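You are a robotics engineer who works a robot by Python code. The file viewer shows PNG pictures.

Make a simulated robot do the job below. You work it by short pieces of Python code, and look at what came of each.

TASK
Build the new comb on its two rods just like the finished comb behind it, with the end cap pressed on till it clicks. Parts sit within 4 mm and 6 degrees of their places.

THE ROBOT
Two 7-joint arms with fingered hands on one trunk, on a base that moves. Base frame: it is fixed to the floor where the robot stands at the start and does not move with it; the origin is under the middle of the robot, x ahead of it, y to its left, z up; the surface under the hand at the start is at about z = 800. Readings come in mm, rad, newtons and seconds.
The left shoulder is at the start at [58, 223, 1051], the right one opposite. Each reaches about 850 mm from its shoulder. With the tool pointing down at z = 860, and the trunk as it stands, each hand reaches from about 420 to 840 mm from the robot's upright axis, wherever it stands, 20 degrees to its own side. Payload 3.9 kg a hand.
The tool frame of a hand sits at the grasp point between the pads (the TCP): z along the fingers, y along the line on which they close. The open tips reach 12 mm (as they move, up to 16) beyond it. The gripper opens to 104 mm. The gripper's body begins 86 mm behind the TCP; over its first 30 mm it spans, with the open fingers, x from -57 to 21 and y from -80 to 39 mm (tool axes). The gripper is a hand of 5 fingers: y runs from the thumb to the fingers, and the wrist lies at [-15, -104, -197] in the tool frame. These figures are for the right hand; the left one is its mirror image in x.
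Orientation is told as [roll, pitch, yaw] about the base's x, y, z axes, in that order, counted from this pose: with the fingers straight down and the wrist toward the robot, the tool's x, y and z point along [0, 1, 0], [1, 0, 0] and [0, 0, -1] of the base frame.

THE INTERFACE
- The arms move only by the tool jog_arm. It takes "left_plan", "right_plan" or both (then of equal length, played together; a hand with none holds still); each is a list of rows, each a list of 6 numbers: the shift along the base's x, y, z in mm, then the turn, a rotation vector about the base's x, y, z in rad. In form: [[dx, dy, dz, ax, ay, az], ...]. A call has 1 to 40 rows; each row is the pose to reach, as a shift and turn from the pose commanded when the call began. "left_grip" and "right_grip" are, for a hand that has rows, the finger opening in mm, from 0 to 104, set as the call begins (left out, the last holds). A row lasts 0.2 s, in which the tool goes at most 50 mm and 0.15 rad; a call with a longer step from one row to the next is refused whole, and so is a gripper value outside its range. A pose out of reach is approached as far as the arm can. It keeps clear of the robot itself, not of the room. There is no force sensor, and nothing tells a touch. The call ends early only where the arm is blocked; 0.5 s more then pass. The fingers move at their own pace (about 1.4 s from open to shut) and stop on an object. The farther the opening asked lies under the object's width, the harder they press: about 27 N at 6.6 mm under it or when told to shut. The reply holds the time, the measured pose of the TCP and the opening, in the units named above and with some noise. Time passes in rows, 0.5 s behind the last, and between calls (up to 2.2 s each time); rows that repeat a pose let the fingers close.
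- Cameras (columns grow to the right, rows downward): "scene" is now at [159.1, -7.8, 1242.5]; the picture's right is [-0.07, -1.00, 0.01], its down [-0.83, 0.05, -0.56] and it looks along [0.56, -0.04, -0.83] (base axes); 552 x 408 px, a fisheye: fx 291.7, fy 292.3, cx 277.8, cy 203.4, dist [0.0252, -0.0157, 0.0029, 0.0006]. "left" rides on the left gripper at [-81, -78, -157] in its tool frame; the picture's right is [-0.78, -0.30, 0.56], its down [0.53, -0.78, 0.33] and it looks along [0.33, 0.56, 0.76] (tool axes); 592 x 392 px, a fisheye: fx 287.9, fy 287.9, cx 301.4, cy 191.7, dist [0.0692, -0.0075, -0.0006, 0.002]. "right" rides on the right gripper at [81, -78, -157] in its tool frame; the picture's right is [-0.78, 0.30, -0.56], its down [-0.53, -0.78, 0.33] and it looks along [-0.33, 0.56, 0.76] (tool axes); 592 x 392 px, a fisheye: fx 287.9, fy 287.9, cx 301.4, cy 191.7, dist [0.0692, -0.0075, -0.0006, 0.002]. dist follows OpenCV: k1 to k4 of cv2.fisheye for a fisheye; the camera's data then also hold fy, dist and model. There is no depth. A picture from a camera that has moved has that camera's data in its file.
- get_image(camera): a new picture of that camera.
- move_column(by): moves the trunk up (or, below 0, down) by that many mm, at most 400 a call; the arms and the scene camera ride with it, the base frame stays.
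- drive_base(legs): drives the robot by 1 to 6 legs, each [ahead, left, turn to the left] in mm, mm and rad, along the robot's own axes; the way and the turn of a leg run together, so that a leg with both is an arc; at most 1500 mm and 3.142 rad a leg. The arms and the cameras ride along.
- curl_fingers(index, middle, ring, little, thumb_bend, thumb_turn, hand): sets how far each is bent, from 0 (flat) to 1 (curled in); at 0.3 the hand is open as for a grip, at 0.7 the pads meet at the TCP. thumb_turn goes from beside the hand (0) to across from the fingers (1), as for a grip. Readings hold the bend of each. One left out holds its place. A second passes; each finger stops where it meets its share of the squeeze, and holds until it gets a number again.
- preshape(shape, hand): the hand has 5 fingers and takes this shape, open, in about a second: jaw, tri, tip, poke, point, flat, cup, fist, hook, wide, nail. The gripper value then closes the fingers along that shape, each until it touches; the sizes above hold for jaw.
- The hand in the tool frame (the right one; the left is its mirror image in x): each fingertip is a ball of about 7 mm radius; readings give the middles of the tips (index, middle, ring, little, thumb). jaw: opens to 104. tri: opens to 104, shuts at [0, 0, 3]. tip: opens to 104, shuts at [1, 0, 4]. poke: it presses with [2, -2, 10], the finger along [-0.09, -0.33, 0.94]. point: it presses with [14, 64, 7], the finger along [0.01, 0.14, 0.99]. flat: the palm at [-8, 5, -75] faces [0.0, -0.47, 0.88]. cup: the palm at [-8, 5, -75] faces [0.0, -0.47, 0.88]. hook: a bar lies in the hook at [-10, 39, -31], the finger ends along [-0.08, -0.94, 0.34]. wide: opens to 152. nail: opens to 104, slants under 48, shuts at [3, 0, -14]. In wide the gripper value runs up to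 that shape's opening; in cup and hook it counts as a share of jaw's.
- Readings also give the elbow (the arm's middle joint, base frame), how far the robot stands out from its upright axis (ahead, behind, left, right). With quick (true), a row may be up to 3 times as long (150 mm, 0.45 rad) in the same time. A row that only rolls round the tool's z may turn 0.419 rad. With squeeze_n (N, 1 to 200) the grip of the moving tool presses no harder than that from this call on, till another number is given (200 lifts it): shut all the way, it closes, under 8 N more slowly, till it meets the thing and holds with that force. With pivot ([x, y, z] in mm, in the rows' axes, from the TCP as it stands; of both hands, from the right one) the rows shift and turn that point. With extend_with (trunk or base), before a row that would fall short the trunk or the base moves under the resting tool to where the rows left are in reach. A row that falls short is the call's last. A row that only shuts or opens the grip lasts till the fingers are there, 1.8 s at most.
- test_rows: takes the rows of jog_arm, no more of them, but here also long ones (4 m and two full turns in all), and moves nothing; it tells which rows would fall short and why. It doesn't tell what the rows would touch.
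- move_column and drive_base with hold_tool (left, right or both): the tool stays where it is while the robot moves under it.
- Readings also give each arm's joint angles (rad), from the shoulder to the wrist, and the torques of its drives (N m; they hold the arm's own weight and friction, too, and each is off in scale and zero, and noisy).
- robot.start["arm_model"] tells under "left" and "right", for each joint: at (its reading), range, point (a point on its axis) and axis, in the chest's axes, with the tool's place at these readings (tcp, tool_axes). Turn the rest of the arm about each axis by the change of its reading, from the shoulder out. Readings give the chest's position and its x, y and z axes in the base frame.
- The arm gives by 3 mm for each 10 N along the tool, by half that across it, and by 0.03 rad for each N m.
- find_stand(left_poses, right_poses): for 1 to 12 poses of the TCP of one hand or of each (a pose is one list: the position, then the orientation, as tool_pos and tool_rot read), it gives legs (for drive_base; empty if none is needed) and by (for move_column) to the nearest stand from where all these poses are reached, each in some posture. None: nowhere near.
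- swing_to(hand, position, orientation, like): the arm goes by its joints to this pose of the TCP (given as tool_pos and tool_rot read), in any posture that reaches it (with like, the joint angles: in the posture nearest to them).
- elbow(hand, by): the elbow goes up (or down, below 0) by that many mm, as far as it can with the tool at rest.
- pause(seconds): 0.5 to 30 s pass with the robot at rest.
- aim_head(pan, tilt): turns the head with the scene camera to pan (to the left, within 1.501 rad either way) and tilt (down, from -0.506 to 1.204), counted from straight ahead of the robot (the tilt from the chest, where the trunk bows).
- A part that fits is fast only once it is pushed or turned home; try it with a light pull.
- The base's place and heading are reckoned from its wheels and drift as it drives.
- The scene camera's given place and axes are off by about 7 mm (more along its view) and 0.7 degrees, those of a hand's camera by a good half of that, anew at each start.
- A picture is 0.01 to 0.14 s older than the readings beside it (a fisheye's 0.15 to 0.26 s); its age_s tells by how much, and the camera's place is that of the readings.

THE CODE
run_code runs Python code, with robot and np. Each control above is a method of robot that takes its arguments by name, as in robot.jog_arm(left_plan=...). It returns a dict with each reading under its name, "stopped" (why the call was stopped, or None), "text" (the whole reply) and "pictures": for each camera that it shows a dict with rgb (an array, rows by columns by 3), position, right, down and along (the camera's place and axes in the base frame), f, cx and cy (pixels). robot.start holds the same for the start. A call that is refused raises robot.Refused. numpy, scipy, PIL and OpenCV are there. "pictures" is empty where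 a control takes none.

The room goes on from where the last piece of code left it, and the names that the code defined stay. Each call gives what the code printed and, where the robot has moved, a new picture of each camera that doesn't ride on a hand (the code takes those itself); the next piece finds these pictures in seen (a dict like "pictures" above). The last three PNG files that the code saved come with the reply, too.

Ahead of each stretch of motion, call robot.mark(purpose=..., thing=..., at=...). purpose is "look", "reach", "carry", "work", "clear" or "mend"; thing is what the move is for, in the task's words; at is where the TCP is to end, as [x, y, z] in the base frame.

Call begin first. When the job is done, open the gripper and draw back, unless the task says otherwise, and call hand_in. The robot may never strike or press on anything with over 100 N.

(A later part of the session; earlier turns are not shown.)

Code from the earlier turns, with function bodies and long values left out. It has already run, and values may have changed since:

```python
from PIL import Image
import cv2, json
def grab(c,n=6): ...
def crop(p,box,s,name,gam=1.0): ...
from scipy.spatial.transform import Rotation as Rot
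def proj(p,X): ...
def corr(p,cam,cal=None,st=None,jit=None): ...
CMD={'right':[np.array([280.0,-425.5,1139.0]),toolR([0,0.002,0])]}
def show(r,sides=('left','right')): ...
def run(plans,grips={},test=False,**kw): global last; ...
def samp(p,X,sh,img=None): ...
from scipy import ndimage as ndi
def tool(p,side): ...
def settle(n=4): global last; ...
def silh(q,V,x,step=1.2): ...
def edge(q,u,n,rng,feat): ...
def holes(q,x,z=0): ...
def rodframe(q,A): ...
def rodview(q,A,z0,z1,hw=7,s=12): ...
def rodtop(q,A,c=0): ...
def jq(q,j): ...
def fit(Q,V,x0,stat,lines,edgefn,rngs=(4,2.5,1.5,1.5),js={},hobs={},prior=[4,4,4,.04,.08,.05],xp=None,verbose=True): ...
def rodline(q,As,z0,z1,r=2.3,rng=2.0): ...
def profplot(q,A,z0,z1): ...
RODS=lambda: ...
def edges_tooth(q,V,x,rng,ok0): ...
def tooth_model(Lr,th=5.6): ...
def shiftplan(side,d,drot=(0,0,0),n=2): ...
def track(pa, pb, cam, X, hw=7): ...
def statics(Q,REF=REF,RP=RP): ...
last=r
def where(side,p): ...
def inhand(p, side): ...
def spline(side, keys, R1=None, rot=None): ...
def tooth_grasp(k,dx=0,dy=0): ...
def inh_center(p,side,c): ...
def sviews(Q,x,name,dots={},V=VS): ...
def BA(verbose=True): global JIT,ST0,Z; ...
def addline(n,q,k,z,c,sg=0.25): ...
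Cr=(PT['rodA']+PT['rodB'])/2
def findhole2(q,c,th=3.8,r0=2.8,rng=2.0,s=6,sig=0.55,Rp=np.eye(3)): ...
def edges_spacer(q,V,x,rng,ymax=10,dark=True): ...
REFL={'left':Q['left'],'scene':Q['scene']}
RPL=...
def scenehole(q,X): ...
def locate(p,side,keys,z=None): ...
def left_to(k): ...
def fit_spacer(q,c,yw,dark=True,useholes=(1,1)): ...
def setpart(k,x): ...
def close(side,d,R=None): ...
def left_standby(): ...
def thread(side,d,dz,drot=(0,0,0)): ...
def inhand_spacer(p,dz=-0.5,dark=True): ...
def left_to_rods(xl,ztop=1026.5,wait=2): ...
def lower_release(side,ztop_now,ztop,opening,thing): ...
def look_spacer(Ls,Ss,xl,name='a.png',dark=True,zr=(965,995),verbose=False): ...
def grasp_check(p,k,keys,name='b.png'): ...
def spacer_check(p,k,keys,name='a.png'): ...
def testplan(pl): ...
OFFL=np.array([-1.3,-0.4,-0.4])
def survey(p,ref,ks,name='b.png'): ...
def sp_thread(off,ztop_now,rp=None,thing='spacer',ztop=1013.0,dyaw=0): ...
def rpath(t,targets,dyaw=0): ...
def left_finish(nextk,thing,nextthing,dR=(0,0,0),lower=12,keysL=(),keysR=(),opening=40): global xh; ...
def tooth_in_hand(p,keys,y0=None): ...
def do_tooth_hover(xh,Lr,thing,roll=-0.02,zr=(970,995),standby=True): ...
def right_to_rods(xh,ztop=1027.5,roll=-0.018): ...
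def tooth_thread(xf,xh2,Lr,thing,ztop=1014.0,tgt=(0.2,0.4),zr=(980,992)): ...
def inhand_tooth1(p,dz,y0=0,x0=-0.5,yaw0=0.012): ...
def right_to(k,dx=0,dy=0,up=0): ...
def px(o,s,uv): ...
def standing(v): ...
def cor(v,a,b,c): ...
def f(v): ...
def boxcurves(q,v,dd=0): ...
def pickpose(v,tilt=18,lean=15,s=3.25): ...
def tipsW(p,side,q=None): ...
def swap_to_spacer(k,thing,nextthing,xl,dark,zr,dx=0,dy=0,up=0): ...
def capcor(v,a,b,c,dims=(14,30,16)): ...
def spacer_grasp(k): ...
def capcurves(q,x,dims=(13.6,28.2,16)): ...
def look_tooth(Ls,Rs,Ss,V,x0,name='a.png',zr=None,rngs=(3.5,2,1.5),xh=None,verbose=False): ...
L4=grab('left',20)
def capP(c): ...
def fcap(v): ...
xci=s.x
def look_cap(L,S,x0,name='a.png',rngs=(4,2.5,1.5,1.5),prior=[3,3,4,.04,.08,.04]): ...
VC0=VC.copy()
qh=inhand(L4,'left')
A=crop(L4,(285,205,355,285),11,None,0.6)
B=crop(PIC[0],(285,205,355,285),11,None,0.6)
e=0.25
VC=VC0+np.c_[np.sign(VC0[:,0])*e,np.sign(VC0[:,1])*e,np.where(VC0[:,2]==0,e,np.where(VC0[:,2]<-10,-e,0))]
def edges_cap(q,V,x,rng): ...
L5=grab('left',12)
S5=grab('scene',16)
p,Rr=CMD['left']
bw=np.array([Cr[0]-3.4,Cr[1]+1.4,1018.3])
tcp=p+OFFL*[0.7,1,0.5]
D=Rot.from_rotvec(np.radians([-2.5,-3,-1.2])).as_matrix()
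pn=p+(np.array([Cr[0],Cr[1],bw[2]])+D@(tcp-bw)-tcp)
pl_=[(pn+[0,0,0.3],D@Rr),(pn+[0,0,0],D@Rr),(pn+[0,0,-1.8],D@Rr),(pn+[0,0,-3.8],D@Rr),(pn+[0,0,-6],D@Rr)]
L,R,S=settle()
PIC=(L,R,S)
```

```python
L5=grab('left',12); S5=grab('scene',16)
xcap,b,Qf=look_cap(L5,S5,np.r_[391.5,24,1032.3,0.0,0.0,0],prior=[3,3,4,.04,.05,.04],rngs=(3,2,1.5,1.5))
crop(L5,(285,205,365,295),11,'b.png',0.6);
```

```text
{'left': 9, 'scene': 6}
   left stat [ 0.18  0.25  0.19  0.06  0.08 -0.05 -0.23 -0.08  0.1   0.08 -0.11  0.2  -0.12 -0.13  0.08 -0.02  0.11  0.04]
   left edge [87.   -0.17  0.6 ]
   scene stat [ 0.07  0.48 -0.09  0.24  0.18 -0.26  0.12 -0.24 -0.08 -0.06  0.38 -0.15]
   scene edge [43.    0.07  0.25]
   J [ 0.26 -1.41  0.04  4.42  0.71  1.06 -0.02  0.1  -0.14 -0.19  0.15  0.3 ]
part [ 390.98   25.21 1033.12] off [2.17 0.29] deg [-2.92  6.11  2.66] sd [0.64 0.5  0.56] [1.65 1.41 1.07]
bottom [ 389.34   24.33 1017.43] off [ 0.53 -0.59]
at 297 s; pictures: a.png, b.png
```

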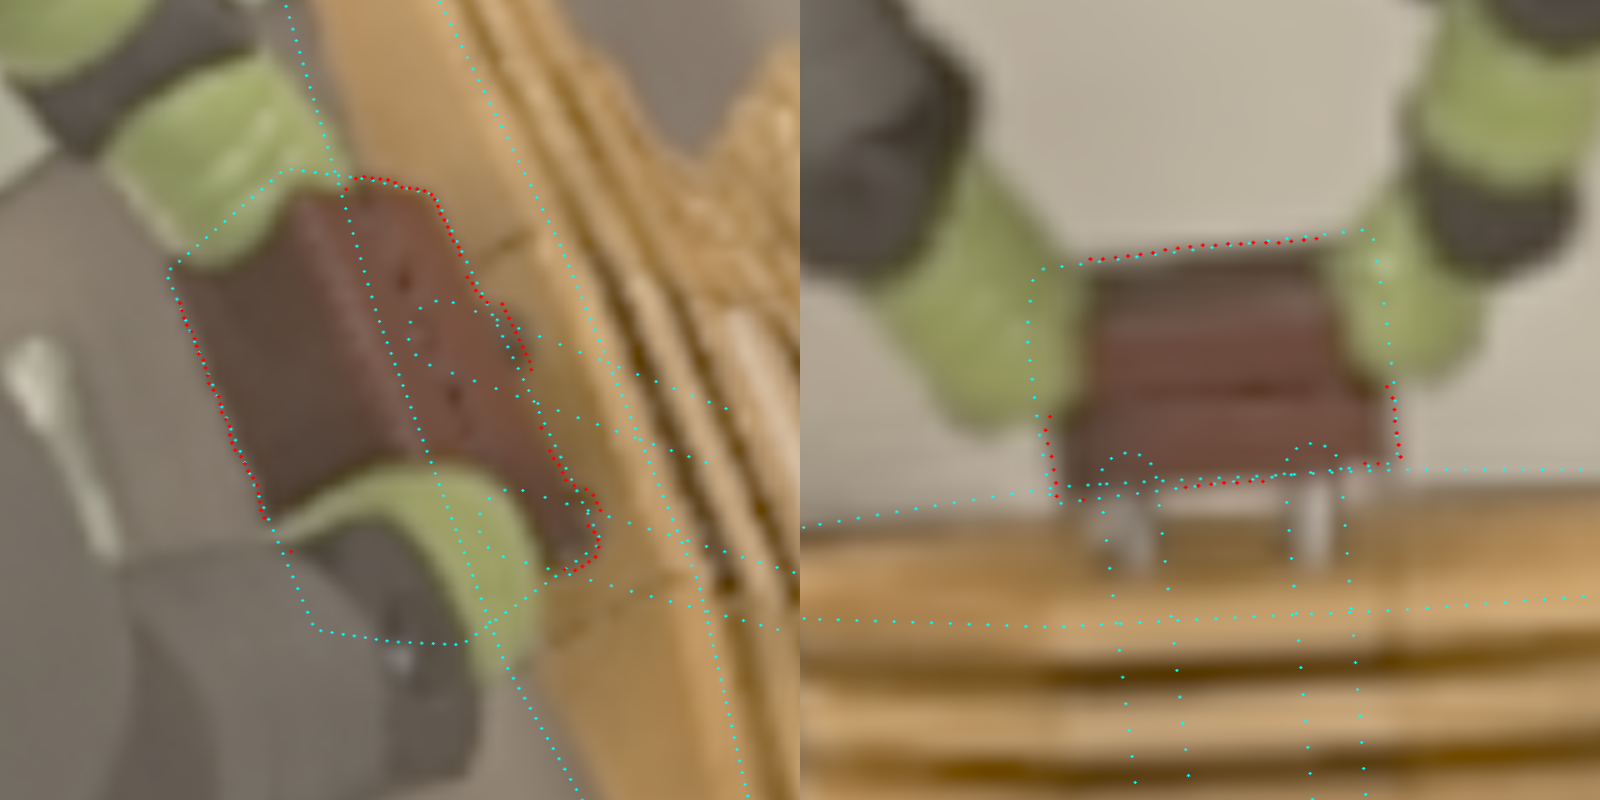

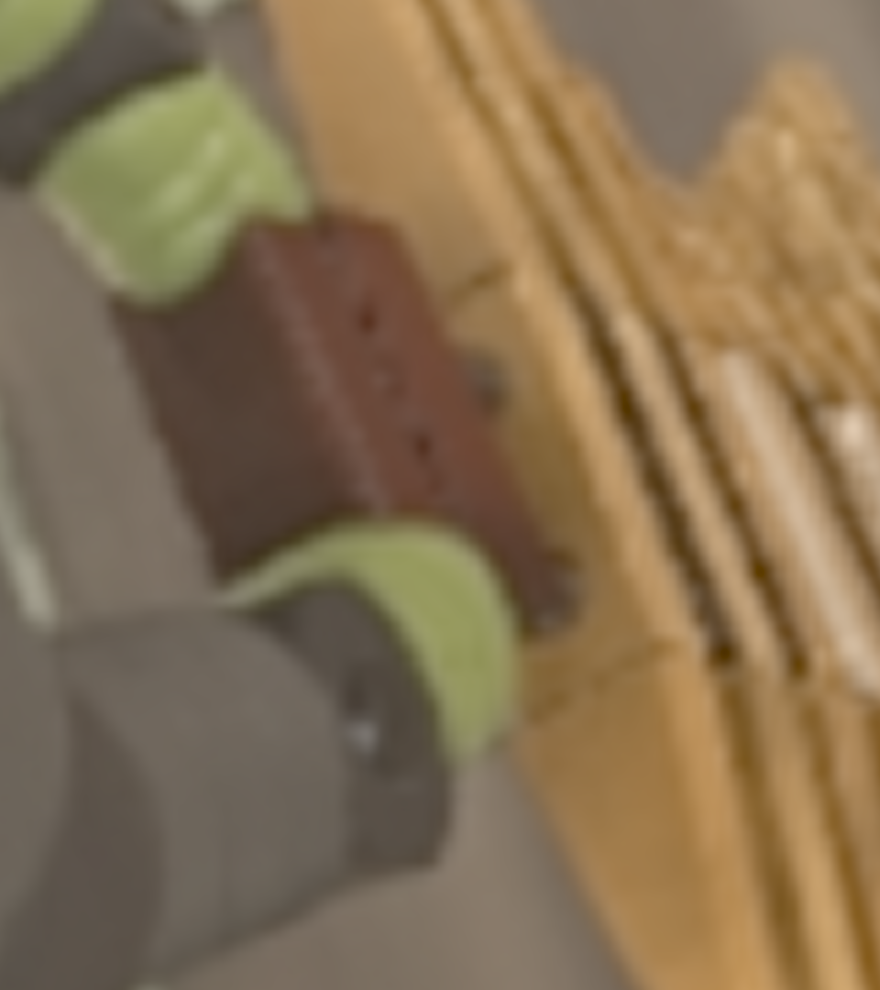

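```python
p,Rr=CMD['left']; D=Rot.from_rotvec(np.radians([0.8,0.5,-1.8])).as_matrix(); dp=np.array([-1.1,0.55,0])+D@[0,0,15]-[0,0,15]; print(dp)
pl_=[(p+[0,0,3.8],Rr),(p+dp+[0,0,4.2],D@Rr),(p+dp+[0,0,3.6],D@Rr)]
robot.mark(purpose='mend',thing='end cap (centre it on the rod tips)',at=[float(v) for v in pl_[-1][0]]); r=run({'left':pl_})
L,R,S=settle(); show(last,['left']); where('left',L); PIC=(L,R,S)
L5=grab('left',12); S5=grab('scene',16)
xcap,b,Qf=look_cap(L5,S5,np.r_[389.5,25,1032.5,0.0,0.02,0],prior=[3,3,4,.04,.01,.04],rngs=(3,2,1.5,1.5))
crop(L5,(285,205,365,295),11,'b.png',0.6);
```

```text
[-0.97  0.34 -0.  ]
t 298.2 stopped None
left [390.7, 22.2, 1032.8] [0.042, -0.027, -1.623] gap 19.8 tips [[0.0, 15.4, 4.2], [9.5, -3.5, -59.1]] [-0.3, -16.7, 1.0] q [1.895, 0.482, -1.23, 1.463, 2.007, -1.403, -0.567]
left cmd [ 391.54   23.64 1033.03] cam-cmd [-0.57 -1.67  0.03]
{'left': 9, 'scene': 6}
   left stat [ 0.22  0.1   0.27  0.16 -0.11 -0.18  0.03 -0.14  0.03  0.03 -0.14  0.09 -0.67  0.01 -0.06  0.42  0.51 -0.29]
   left edge [90.   -0.13  0.4 ]
   scene stat [-0.    0.4  -0.02  0.59  0.08 -0.16  0.02 -0.14 -0.12 -0.06  0.31 -0.  ]
   scene edge [46.    0.09  0.18]
   J [-0.22  0.1   0.01  2.44  0.06 -0.57 -0.05  0.03 -0.06 -0.13  0.18  0.21]
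part [ 391.26   23.93 1033.43] off [ 2.45 -0.99] deg [ 2.24  2.7  -2.45] sd [0.61 0.4  0.49] [1.39 1.2  0.86]
bottom [ 390.54   24.58 1017.66] off [ 1.74 -0.34]
at 298 s; pictures: scene, a.png, b.png
```

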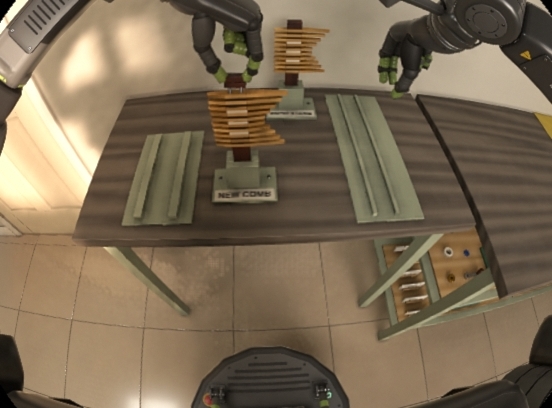

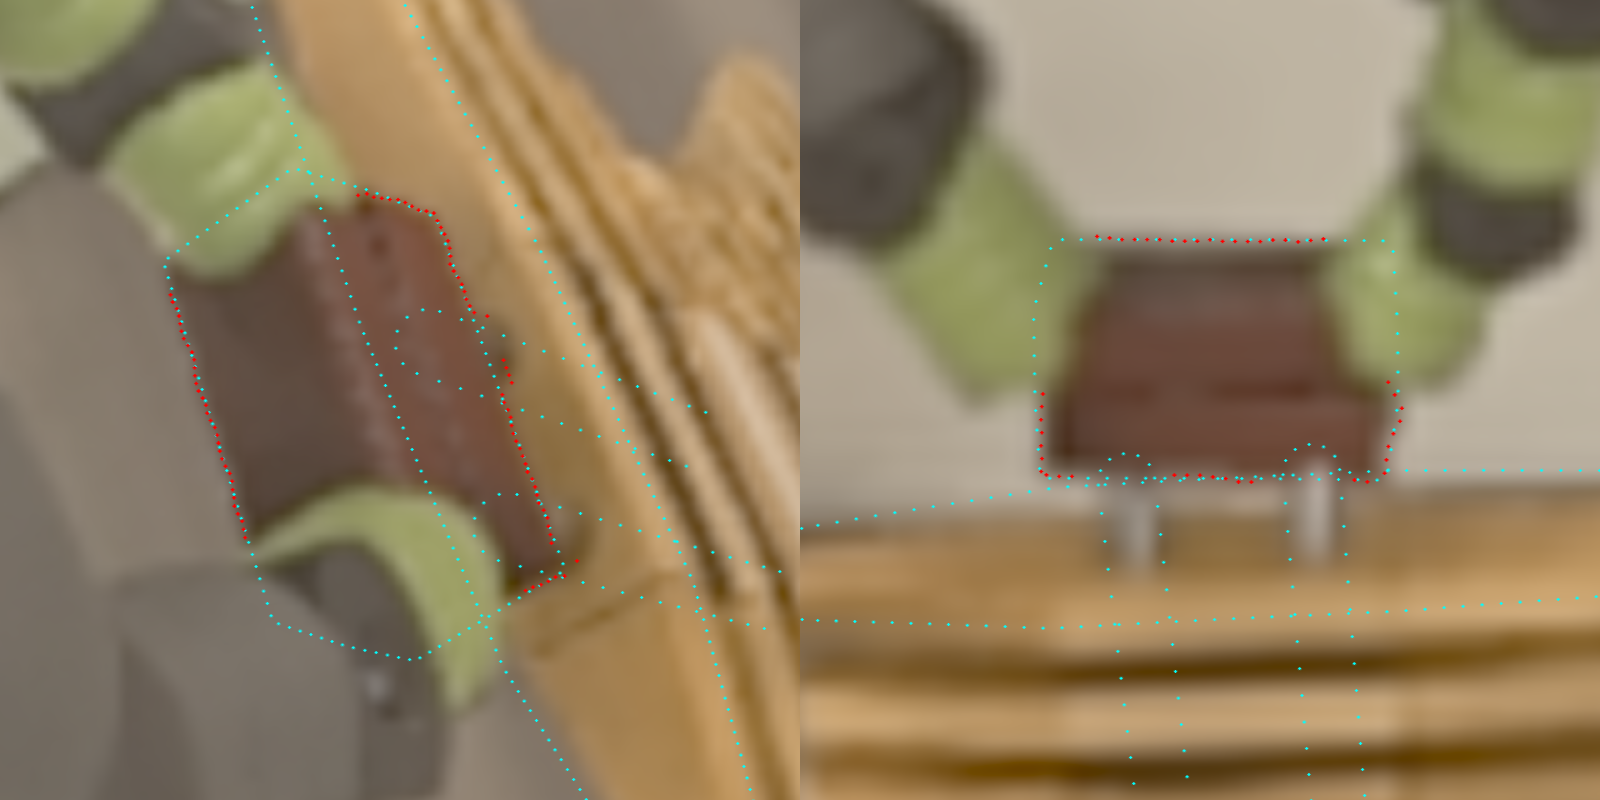

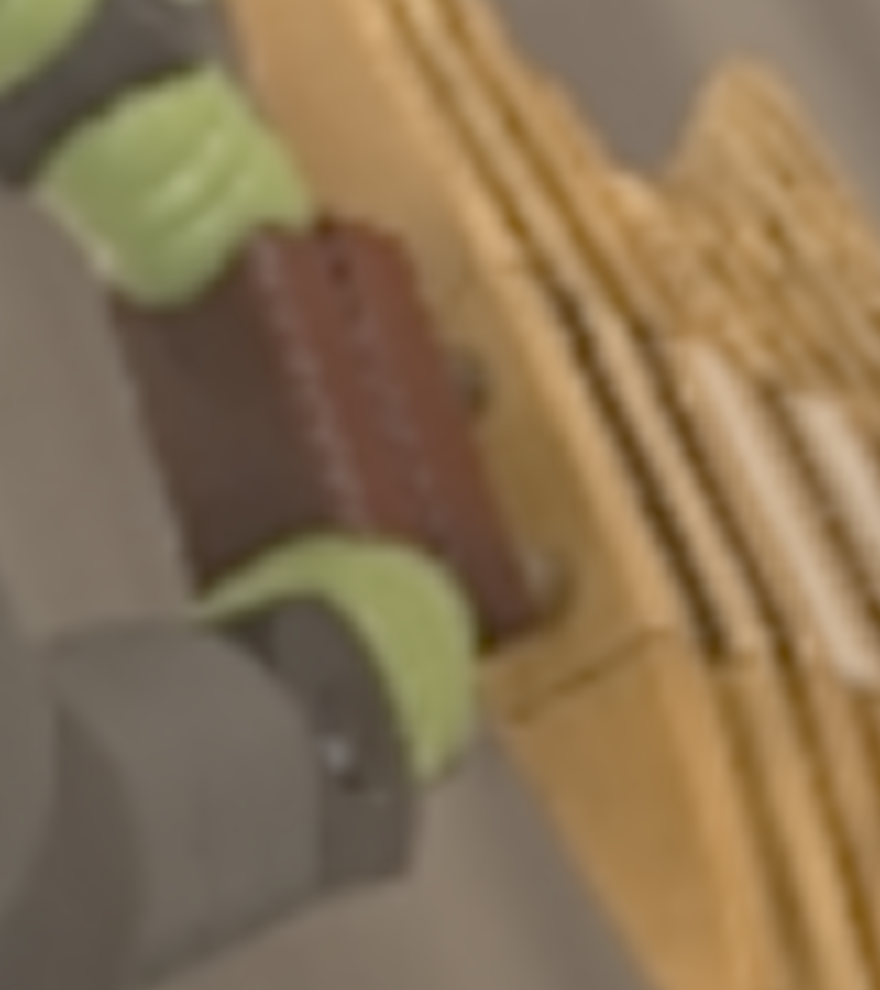

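```python
p,Rr=CMD['left']; D=Rot.from_rotvec(np.radians([-1.3,-0.8,1.6])).as_matrix(); dp=np.array([-1.85,0.35,0])+D@[0,0,15]-[0,0,15]; print(dp)
pl_=[(p+0.5*dp+[0,0,0.9],D@Rr),(p+dp+[0,0,0.8],D@Rr),(p+dp+[0,0,-0.8],D@Rr),(p+dp+[0,0,-2.6],D@Rr),(p+dp+[0,0,-4.5],D@Rr)]
robot.mark(purpose='carry',thing='end cap',at=[float(v) for v in pl_[-1][0]]); r=run({'left':pl_})
L,R,S=settle(); show(last,['left']); where('left',L); PIC=(L,R,S)
L5=grab('left',12); S5=grab('scene',16); t,_=tool(L5,'left')
xcap,b,Qf=look_cap(L5,S5,np.r_[389.2,25,t[2]+0.3,0.0,0.02,0],prior=[3,3,4,.04,.01,.04],rngs=(3,2,1.5,1.5))
crop(L5,(285,205,365,295),11,'b.png',0.6);
```

```text
[-2.06  0.69 -0.01]
t 299.9 stopped None
left [390.6, 23.9, 1028.3] [0.058, -0.054, -1.599] gap 19.4 tips [[0.0, 15.4, 4.2], [9.5, -3.5, -59.1]] [-1.2, -16.6, 2.9] q [1.874, 0.517, -1.223, 1.518, 1.988, -1.356, -0.538]
left cmd [ 389.48   24.33 1028.53] cam-cmd [-0.5  -0.08 -0.95]
{'left': 9, 'scene': 6}
   left stat [ 0.35  0.25  0.22  0.22  0.03 -0.02 -0.1  -0.12 -0.04  0.07 -0.09  0.06 -0.1  -0.04 -0.12  0.29  0.02 -0.44]
   left edge [95.   -0.25  0.33]
   scene stat [ 0.03  0.5   0.03  0.59  0.17 -0.16  0.1  -0.13 -0.06 -0.    0.4   0.05]
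   scene edge [45.   -0.61  0.62]
   J [-0.29 -1.01 -0.17  1.82 -0.72  0.32  0.02  0.1  -0.   -0.19  0.09  0.3 ]
part [ 388.85   25.04 1027.93] off [0.04 0.12] deg [4.35 8.11 3.98] sd [0.69 0.38 0.57] [1.53 1.77 0.93]
bottom [ 386.55   26.08 1012.34] off [-2.26  1.16]
at 300 s; pictures: scene, a.png, b.png
```

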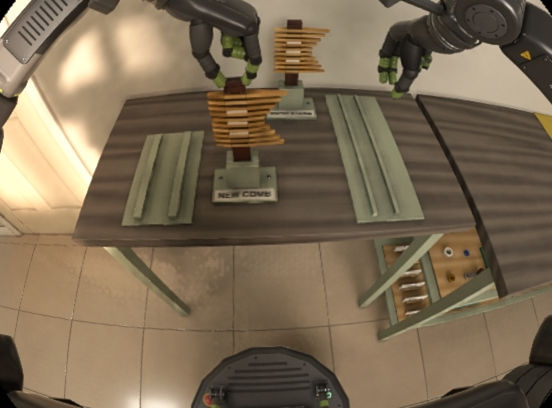

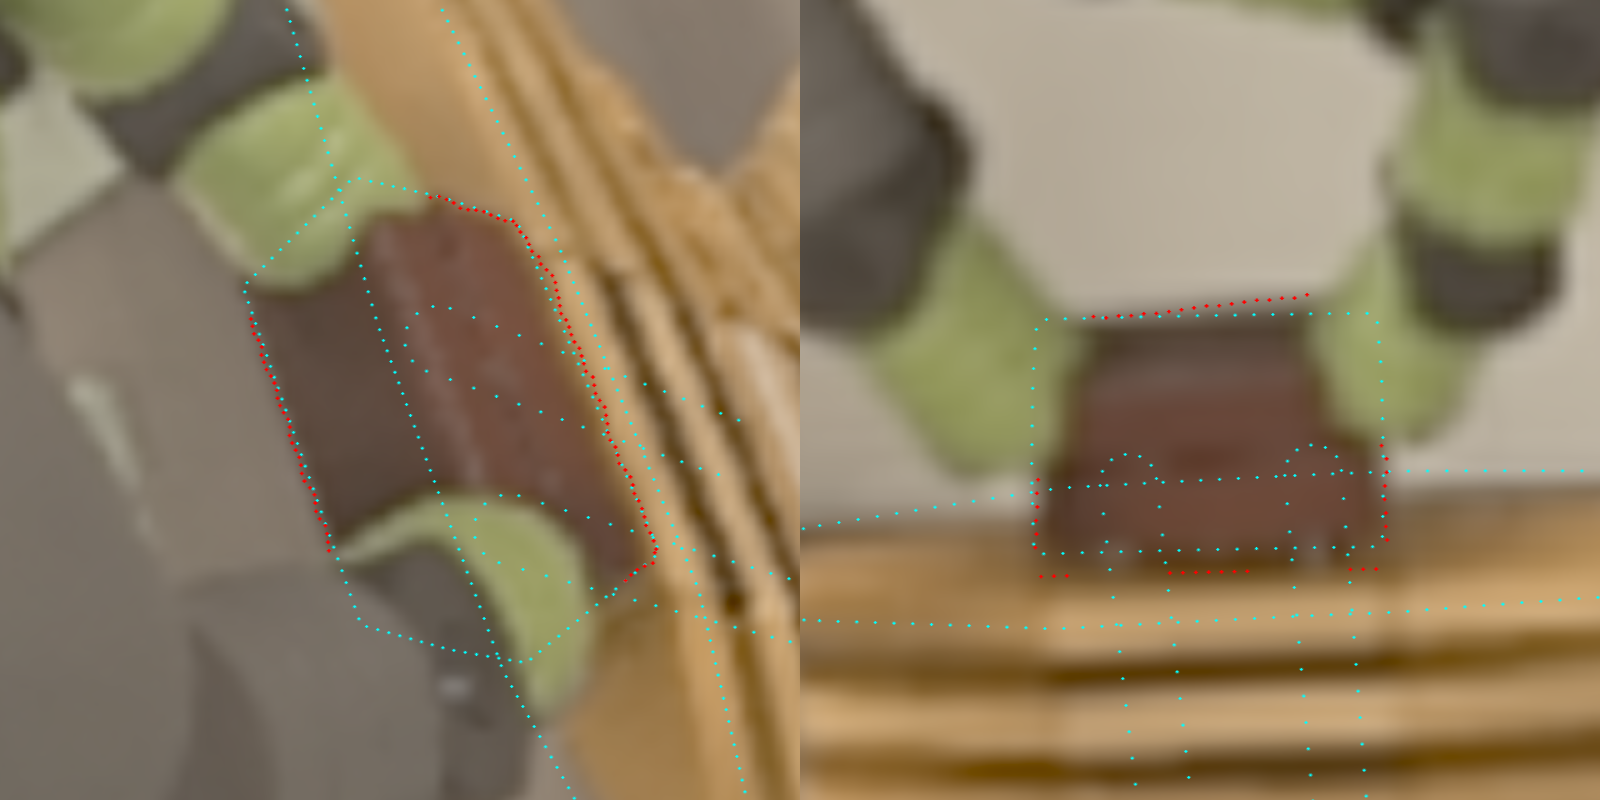

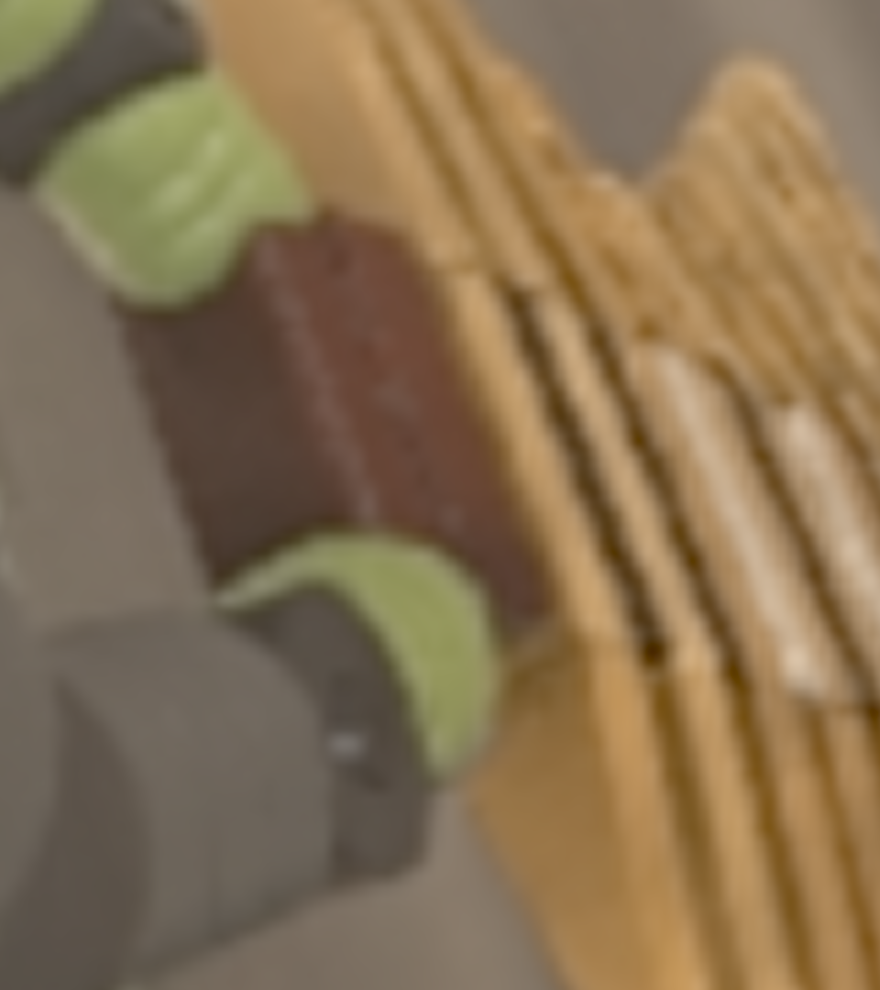

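```python
def capz(S):
    # height of the cap's top back edge in the scene picture, with the camera fixed on the static points
    q=corr(S,'scene'); st=statics({'scene':q},REFL,RPL)['scene']; dv=np.mean([uv-proj(q,X)[0] for X,uv,_ in st],0)
    X=np.array([[Cr[0]+6.4,Cr[1]+y,1025.] for y in np.arange(-6,6.1,1)]); u=proj(q,X)+dv; k=proj(q,X+[0,0,1])-proj(q,X); sc=np.linalg.norm(k,axis=1); n=k/sc[:,None]
    s_,g,ci,co=edge(q,u,n,6,lambda pr:-pr.mean(-1)); z=1025+s_/sc; return round(float(np.median(z)),2),round(float(np.degrees(np.polyfit(np.arange(-6,6.1,1),z,1)[0])),1)
print('before',capz(S5),last['left_drive torques'] if 'left_drive torques' in last else [k for k in last if 'torq' in k])
p,Rr=CMD['left']; zc0=p[2]
pl_=[(p+[0,0,-d],Rr) for d in(2.5,5,7.2,9,10.5)]
robot.mark(purpose='work',thing='end cap (press it home)',at=[float(v) for v in pl_[-1][0]]); r=run({'left':pl_})
L,R,S=settle(); show(last,['left']); where('left',L); S6=grab('scene',16); print('after',capz(S6))
Image.fromarray(np.hstack([crop(S5,(210,62,260,112),16,None,0.6),crop(S6,(210,62,260,112),16,None,0.6)])).save('a.png'); crop(L,(285,205,365,295),11,'b.png',0.6);
```

```text
before (1028.12, -4.6) ['left_joint torques', 'right_joint torques']
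t 301.7 stopped None
left [389.6, 23.3, 1025.3] [0.063, -0.056, -1.6] gap 19.8 tips [[0.7, 14.7, 2.7], [9.5, -3.5, -59.1]] [0.0, -16.4, 3.1] q [1.862, 0.522, -1.223, 1.531, 1.977, -1.344, -0.539]
left cmd [ 389.48   24.33 1018.03] cam-cmd [-1.46 -0.88  4.53]
after (1025.66, -0.3)
at 302 s; pictures: scene, a.png, b.png
```

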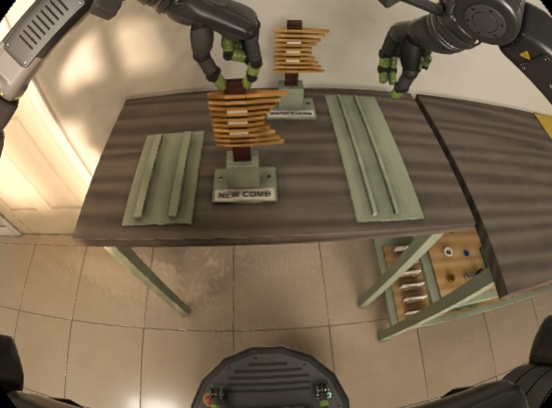

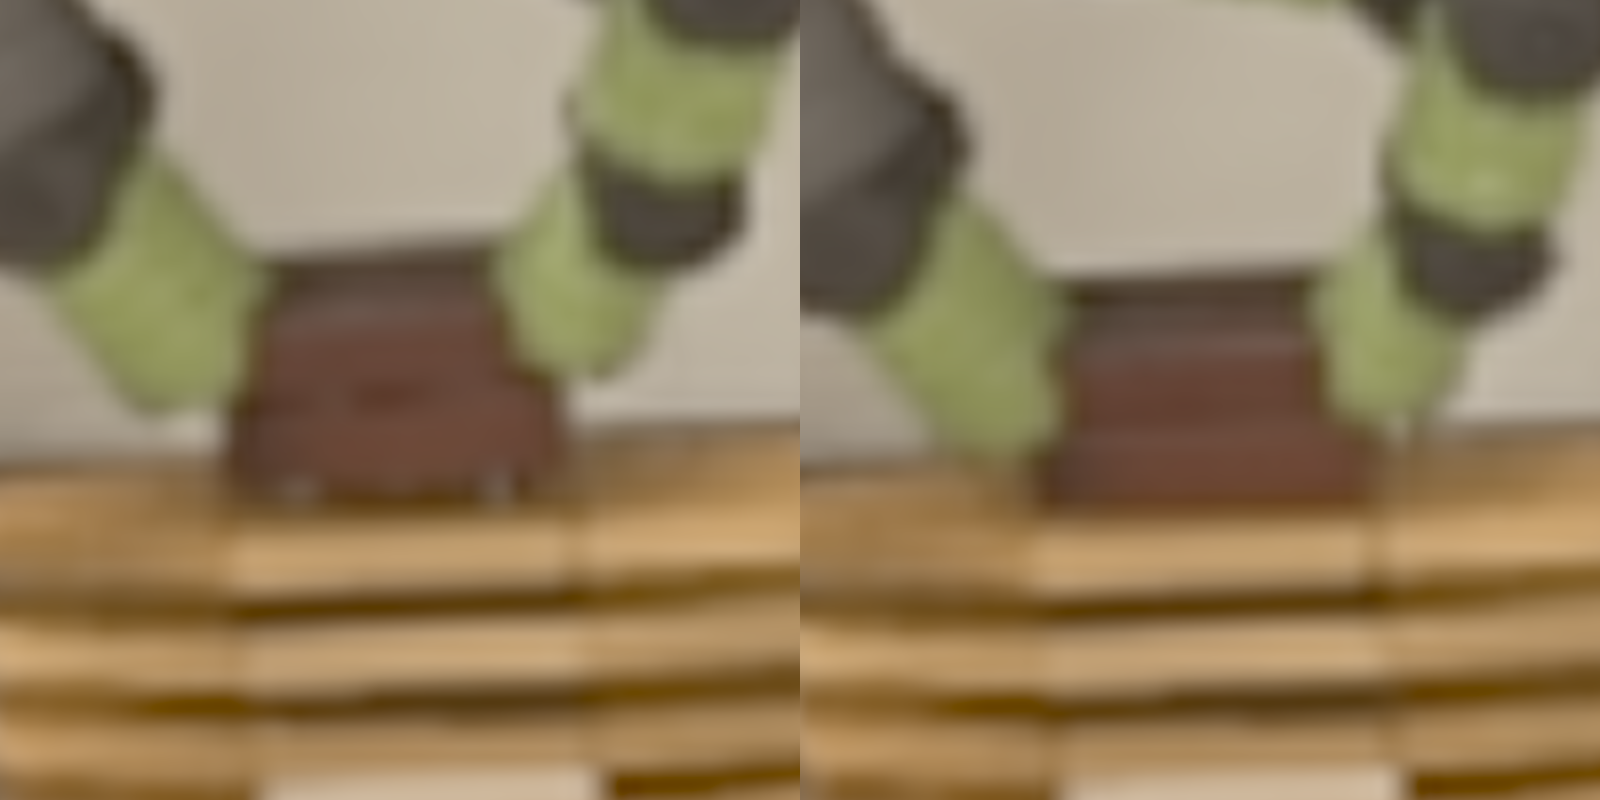

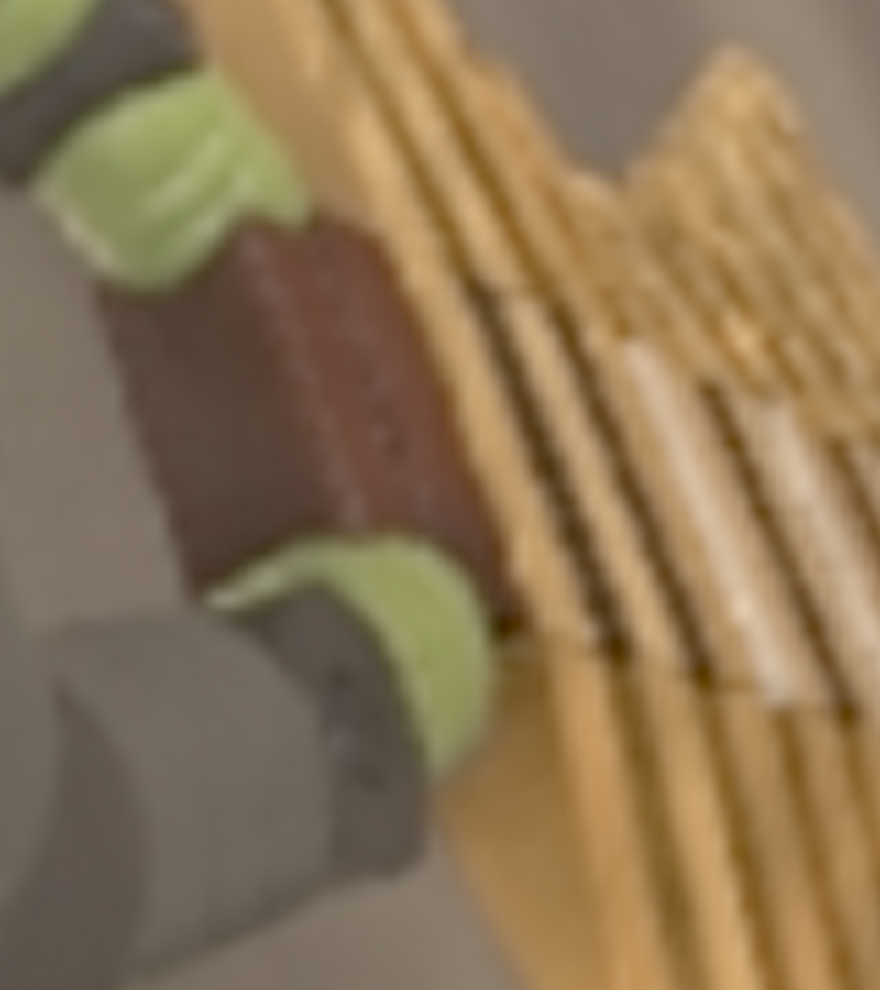

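```python
q=corr(S6,'scene'); st=statics({'scene':q},REFL,RPL)['scene']; dv=np.mean([uv-proj(q,X)[0] for X,uv,_ in st],0); print(dv)
q2=dict(q); q2['cx']=q['cx']+dv[0]; q2['cy']=q['cy']+dv[1]
def front(q,cx,cy,s=7):
    zs=1040-(np.arange(160*s)+.5)/s; ys=cy+50-(np.arange(130*s)+.5)/s; Zg,Yg=np.meshgrid(zs,ys,indexing='ij')
    return samp(q,np.c_[np.full(Zg.size,cx-7.),Yg.ravel(),Zg.ravel()],Zg.shape)
A=front(q2,Cr[0],Cr[1]); B=front(q2,618.6,-80.5)
o=np.hstack([A,B]); o=(np.clip(o/255,0,1)**0.7*255).astype(np.uint8).copy()
for z in range(890,1040,10):
    v=int((1040-z)*7); cv2.line(o,(890,v),(930,v),(0,255,255),1); cv2.putText(o,str(z),(840,v+4),0,0.5,(0,255,255),1)
Image.fromarray(o).save('a.png')
from scipy.signal import find_peaks
for I in(A,B):
    pr=I[:,42*7:58*7].mean(1); zs=1040-(np.arange(len(pr))+.5)/7
    b_=ndi.gaussian_filter1d(pr[:,2],8); pk,_=find_peaks(b_,prominence=25); print('white',zs[pk].round(1))
    l=ndi.gaussian_filter1d(pr[:,0],8); pk,_=find_peaks(-l,prominence=25); print('dark',zs[pk].round(1))
    g=ndi.gaussian_filter1d(pr[:,0],5,order=1); pk,_=find_peaks(np.abs(g),prominence=0.8); print('edges',[(round(zs[i],1),int(np.sign(g[i]))) for i in pk])
print(last['left_joint torques'])
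```

```text
[-0.07  0.02]
white [1004.1  993.4  977.1  955.5  934.5  918.2  907.5]
dark [1030.5  998.8  987.6  966.4  945.1  923.2  912.9]
edges [(np.float64(1033.8), -1), (np.float64(1007.4), 1), (np.float64(1000.8), -1), (np.float64(996.6), 1), (np.float64(990.4), -1), (np.float64(985.4), 1), (np.float64(979.9), 1), (np.float64(968.8), -1), (np.float64(964.2), 1), (np.float64(957.4), 1), (np.float64(947.4), -1), (np.float64(942.6), 1), (np.float64(925.4), -1), (np.float64(921.2), 1), (np.float64(915.1), -1), (np.float64(910.5), 1), (np.float64(904.5), -1)]
white [1006.8  995.2  979.2  957.5  935.5  919.2  908.2]
dark [1018.6 1001.1  990.2  968.1  946.1  924.8  913.6]
edges [(np.float64(1031.1), -1), (np.float64(1009.4), 1), (np.float64(1003.2), -1), (np.float64(998.8), 1), (np.float64(992.6), -1), (np.float64(988.1), 1), (np.float64(981.5), 1), (np.float64(976.8), -1), (np.float64(970.1), -1), (np.float64(965.6), 1), (np.float64(955.1), -1), (np.float64(948.4), -1), (np.float64(943.6), 1), (np.float64(938.2), 1), (np.float64(932.9), -1), (np.float64(927.1), -1), (np.float64(922.4), 1), (np.float64(916.1), -1), (np.float64(911.2), 1), (np.float64(904.1), -1)]
[11.63, -0.54, 2.72, 0.07, -0.06, -0.22, 0.18]
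at 302 s; pictures: a.png
```

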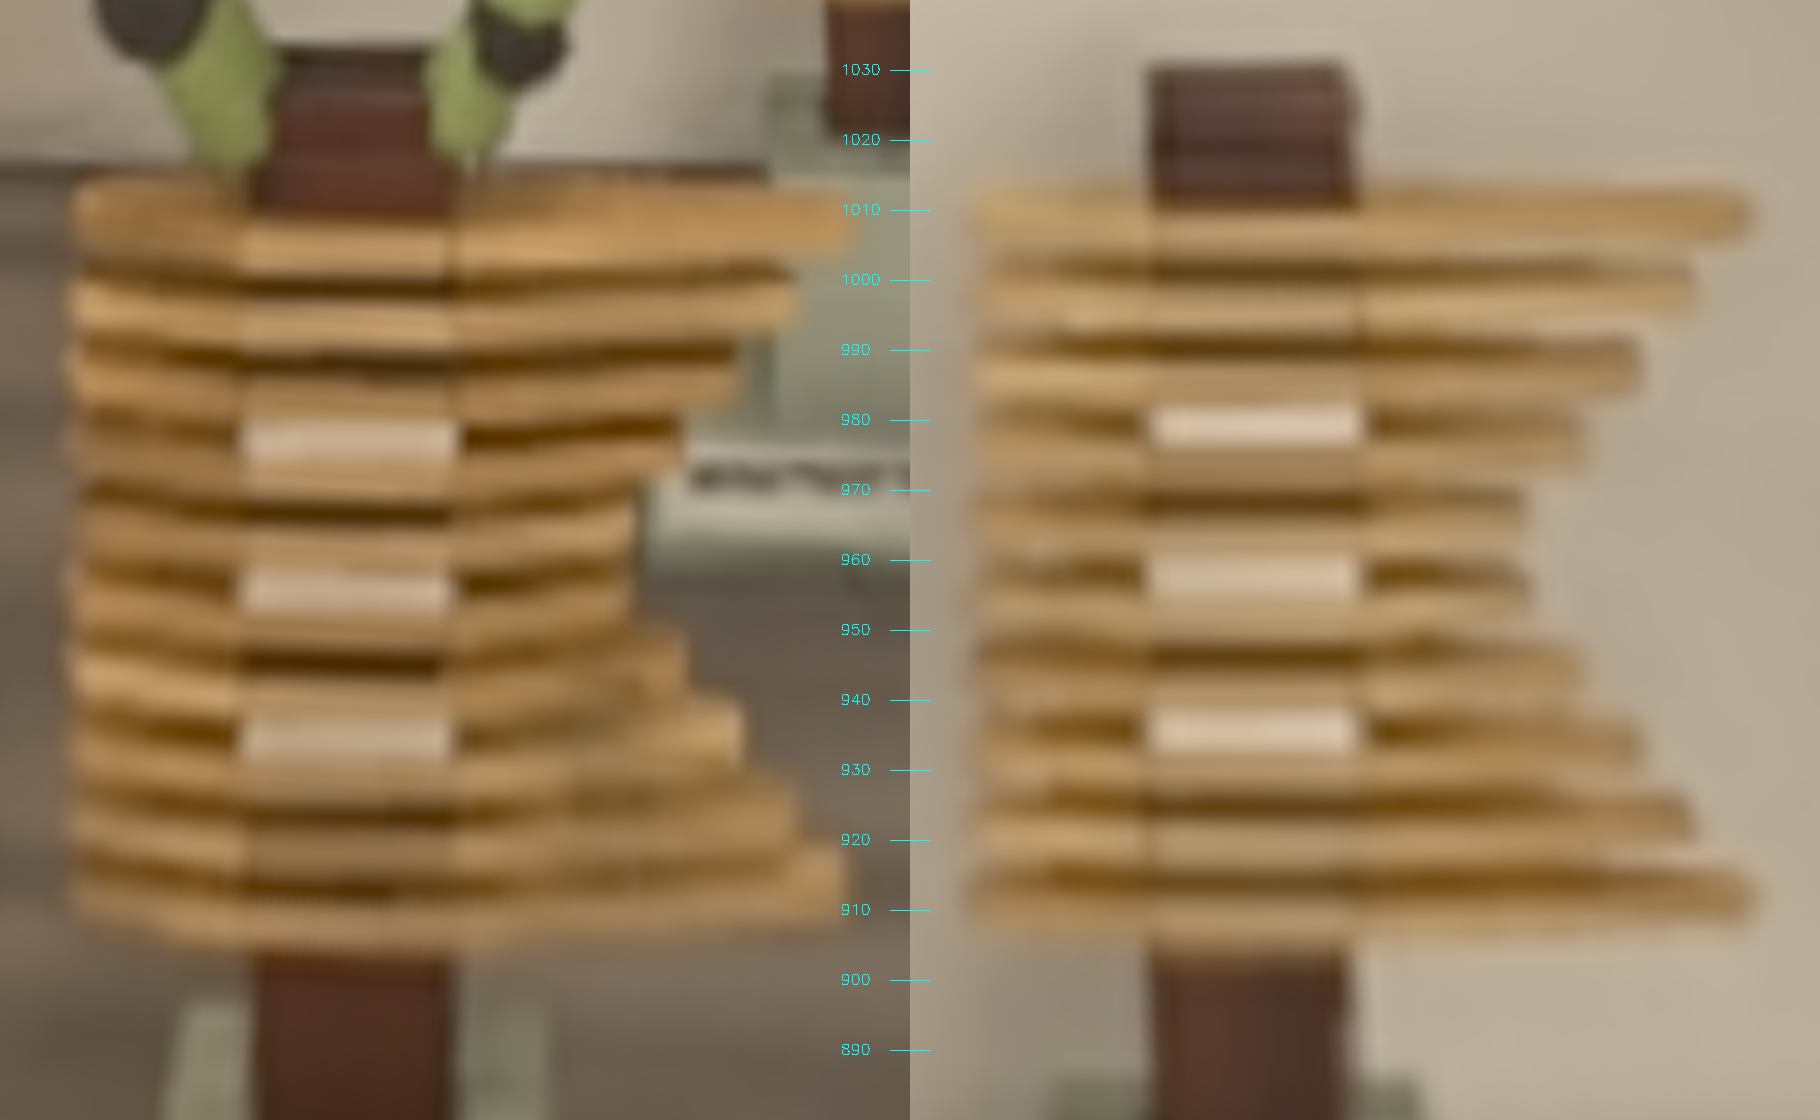

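```python
p,Rr=CMD['left']
pl_=[(np.array([p[0],p[1],z]),Rr) for z in(1022,1026,1028.5,1030)]
robot.mark(purpose='work',thing='end cap (light pull to check the click)',at=[float(v) for v in pl_[-1][0]]); r=run({'left':pl_})
L,R,S=settle(); show(last,['left']); where('left',L); S7=grab('scene',16); print('pulling',capz(S7),last['left_joint torques'])
Image.fromarray(np.hstack([crop(S6,(210,62,260,112),16,None,0.6),crop(S7,(210,62,260,112),16,None,0.6)])).save('a.png'); crop(L,(285,205,365,295),11,'b.png',0.6);
```

```text
t 303.4 stopped None
left [388.2, 25.0, 1029.4] [0.059, -0.051, -1.598] gap 19.8 tips [[0.3, 15.7, 3.7], [9.5, -3.5, -59.1]] [-0.2, -17.5, 2.7] q [1.873, 0.515, -1.216, 1.52, 1.983, -1.361, -0.534]
left cmd [ 389.48   24.33 1030.  ] cam-cmd [-0.93 -0.21  0.83]
pulling (1029.11, 0.0) [17.15, -0.35, 6.97, -0.98, 0.6, 0.9, 0.22]
at 303 s; pictures: scene, a.png, b.png
```

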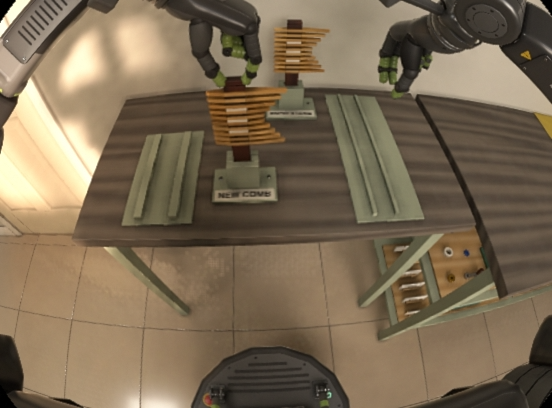

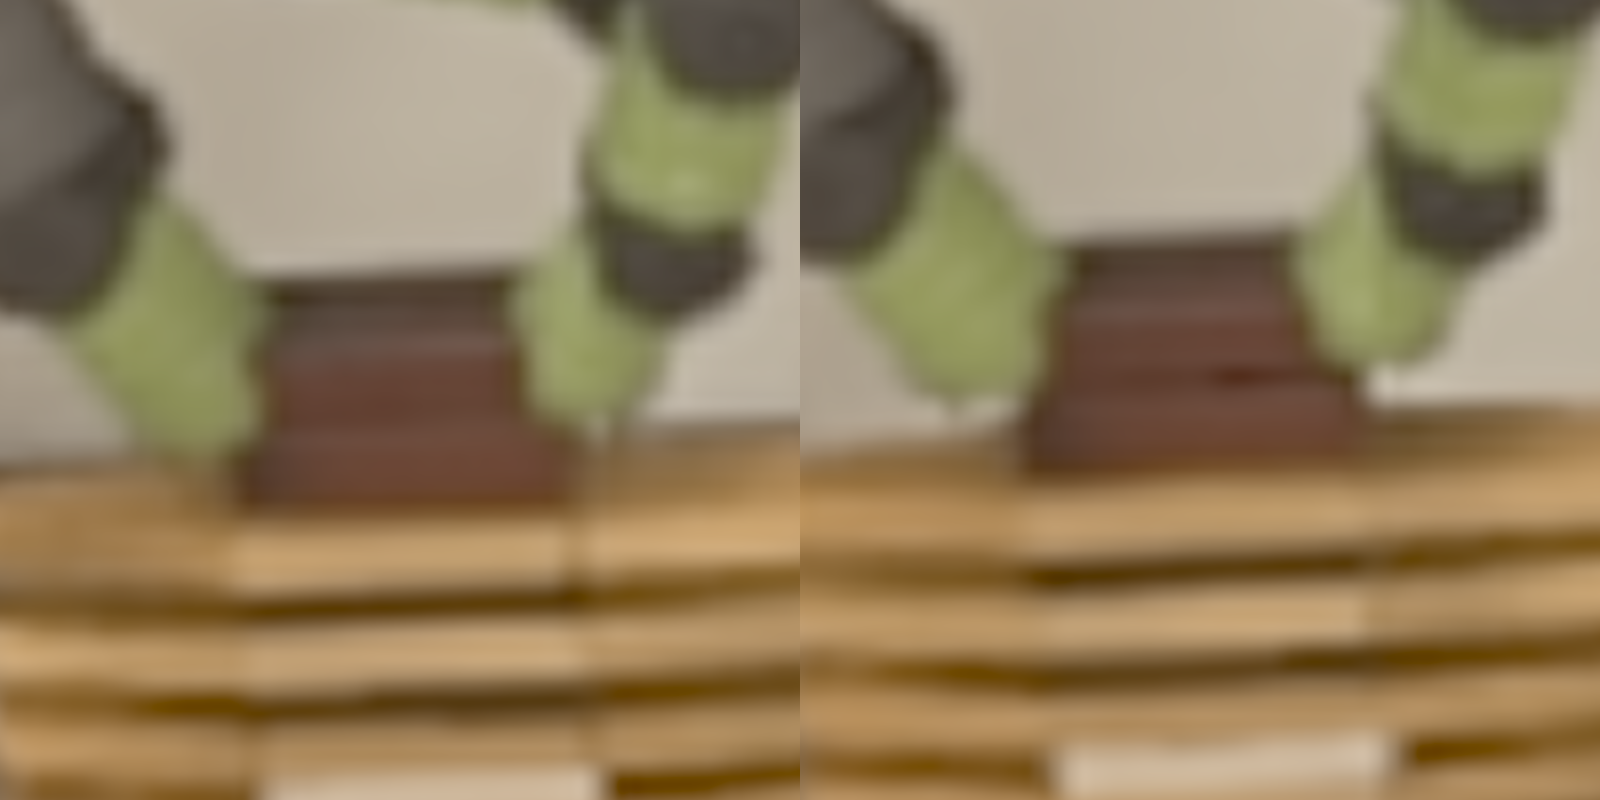

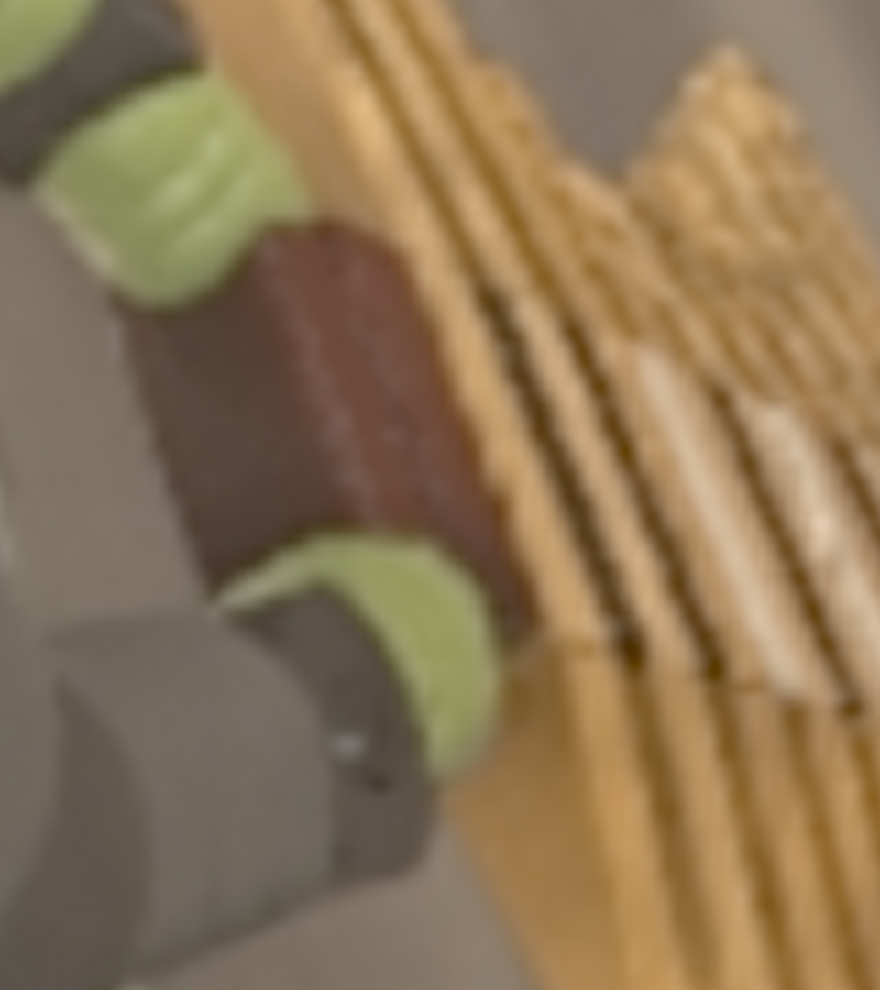

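```python
def fixed(S):
    q=corr(S,'scene'); st=statics({'scene':q},REFL,RPL)['scene']; d=np.array([uv-proj(q,X)[0] for X,uv,_ in st]); dv=d.mean(0); print('statics',d.round(2).tolist())
    q['cx']=q['cx']+dv[0]; q['cy']=q['cy']+dv[1]; return q
def front(q,cx,cy,s=5,z0=1040,H=240,W=120):
    zs=z0-(np.arange(H*s)+.5)/s; ys=cy+45-(np.arange(W*s)+.5)/s; Zg,Yg=np.meshgrid(zs,ys,indexing='ij')
    return samp(q,np.c_[np.full(Zg.size,cx-7.),Yg.ravel(),Zg.ravel()],Zg.shape)
def levels(I,s=5):
    pr=I[:,37*s:53*s].mean(1); zs=1040-(np.arange(len(pr))+.5)/s
    l=ndi.gaussian_filter1d(pr[:,0],6); pk,_=find_peaks(-l,prominence=25); print(' dark',zs[pk].round(1))
    g=ndi.gaussian_filter1d(pr[:,0],4,order=1); pk,_=find_peaks(np.abs(g),prominence=1.0); print(' edges',[float(round(zs[i],1)*np.sign(g[i])) for i in pk])
Is=[front(fixed(S_),*Cr[:2]) for S_ in(S5,S6,S7)]
for I in Is: levels(I)
o=(np.clip(np.hstack(Is)/255,0,1)**0.7*255).astype(np.uint8).copy()
for z in range(810,1040,10):
    v=int((1040-z)*5)
    for u in(600,1200): cv2.line(o,(u-20,v),(u+20,v),(0,255,255),1)
    cv2.putText(o,str(z),(530,v+4),0,0.5,(0,255,255),1)
Image.fromarray(o).save('a.png')
```

```text
statics [[0.03, -0.54], [0.03, -0.61], [-0.11, 0.13], [-0.05, 0.1], [0.13, -0.0], [-0.35, -0.1]]
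statics [[0.22, -0.33], [-0.25, 0.16], [-0.1, 0.15], [0.18, -0.05], [-0.41, 0.19]]
statics [[0.01, -0.47], [0.04, -0.66], [-0.1, 0.07], [-0.03, 0.05], [0.1, -0.02], [-0.27, -0.16]]
 dark [1032.5  998.5  987.3  966.1  944.9  922.7  912.5  873.3]
 edges [-1035.9, 1007.1, -1000.5, 996.3, -990.1, 985.1, 979.7, -968.5, 963.9, 956.9, -947.1, 942.3, -924.9, 920.9, -914.5, 910.1, -904.1, 867.9]
 dark [1030.5  998.7  987.7  966.5  945.1  923.1  912.9  874.1]
 edges [-1033.7, 1027.3, 1007.3, -1000.9, 996.7, -990.3, 985.3, 979.9, -968.7, 964.3, 957.3, -947.3, 942.7, -925.3, 921.3, -915.1, 910.5, -904.5, 868.5]
 dark [1033.7 1002.5  991.3  970.1  948.9  926.7  916.7  873.3]
 edges [-1037.1, 1011.7, -1004.5, 1000.1, -993.9, 988.9, 982.5, -972.5, 968.1, 961.5, -956.9, -950.9, 946.7, -929.3, 924.3, -918.9, 914.1, -907.5, 868.1]
at 303 s; pictures: a.png
```

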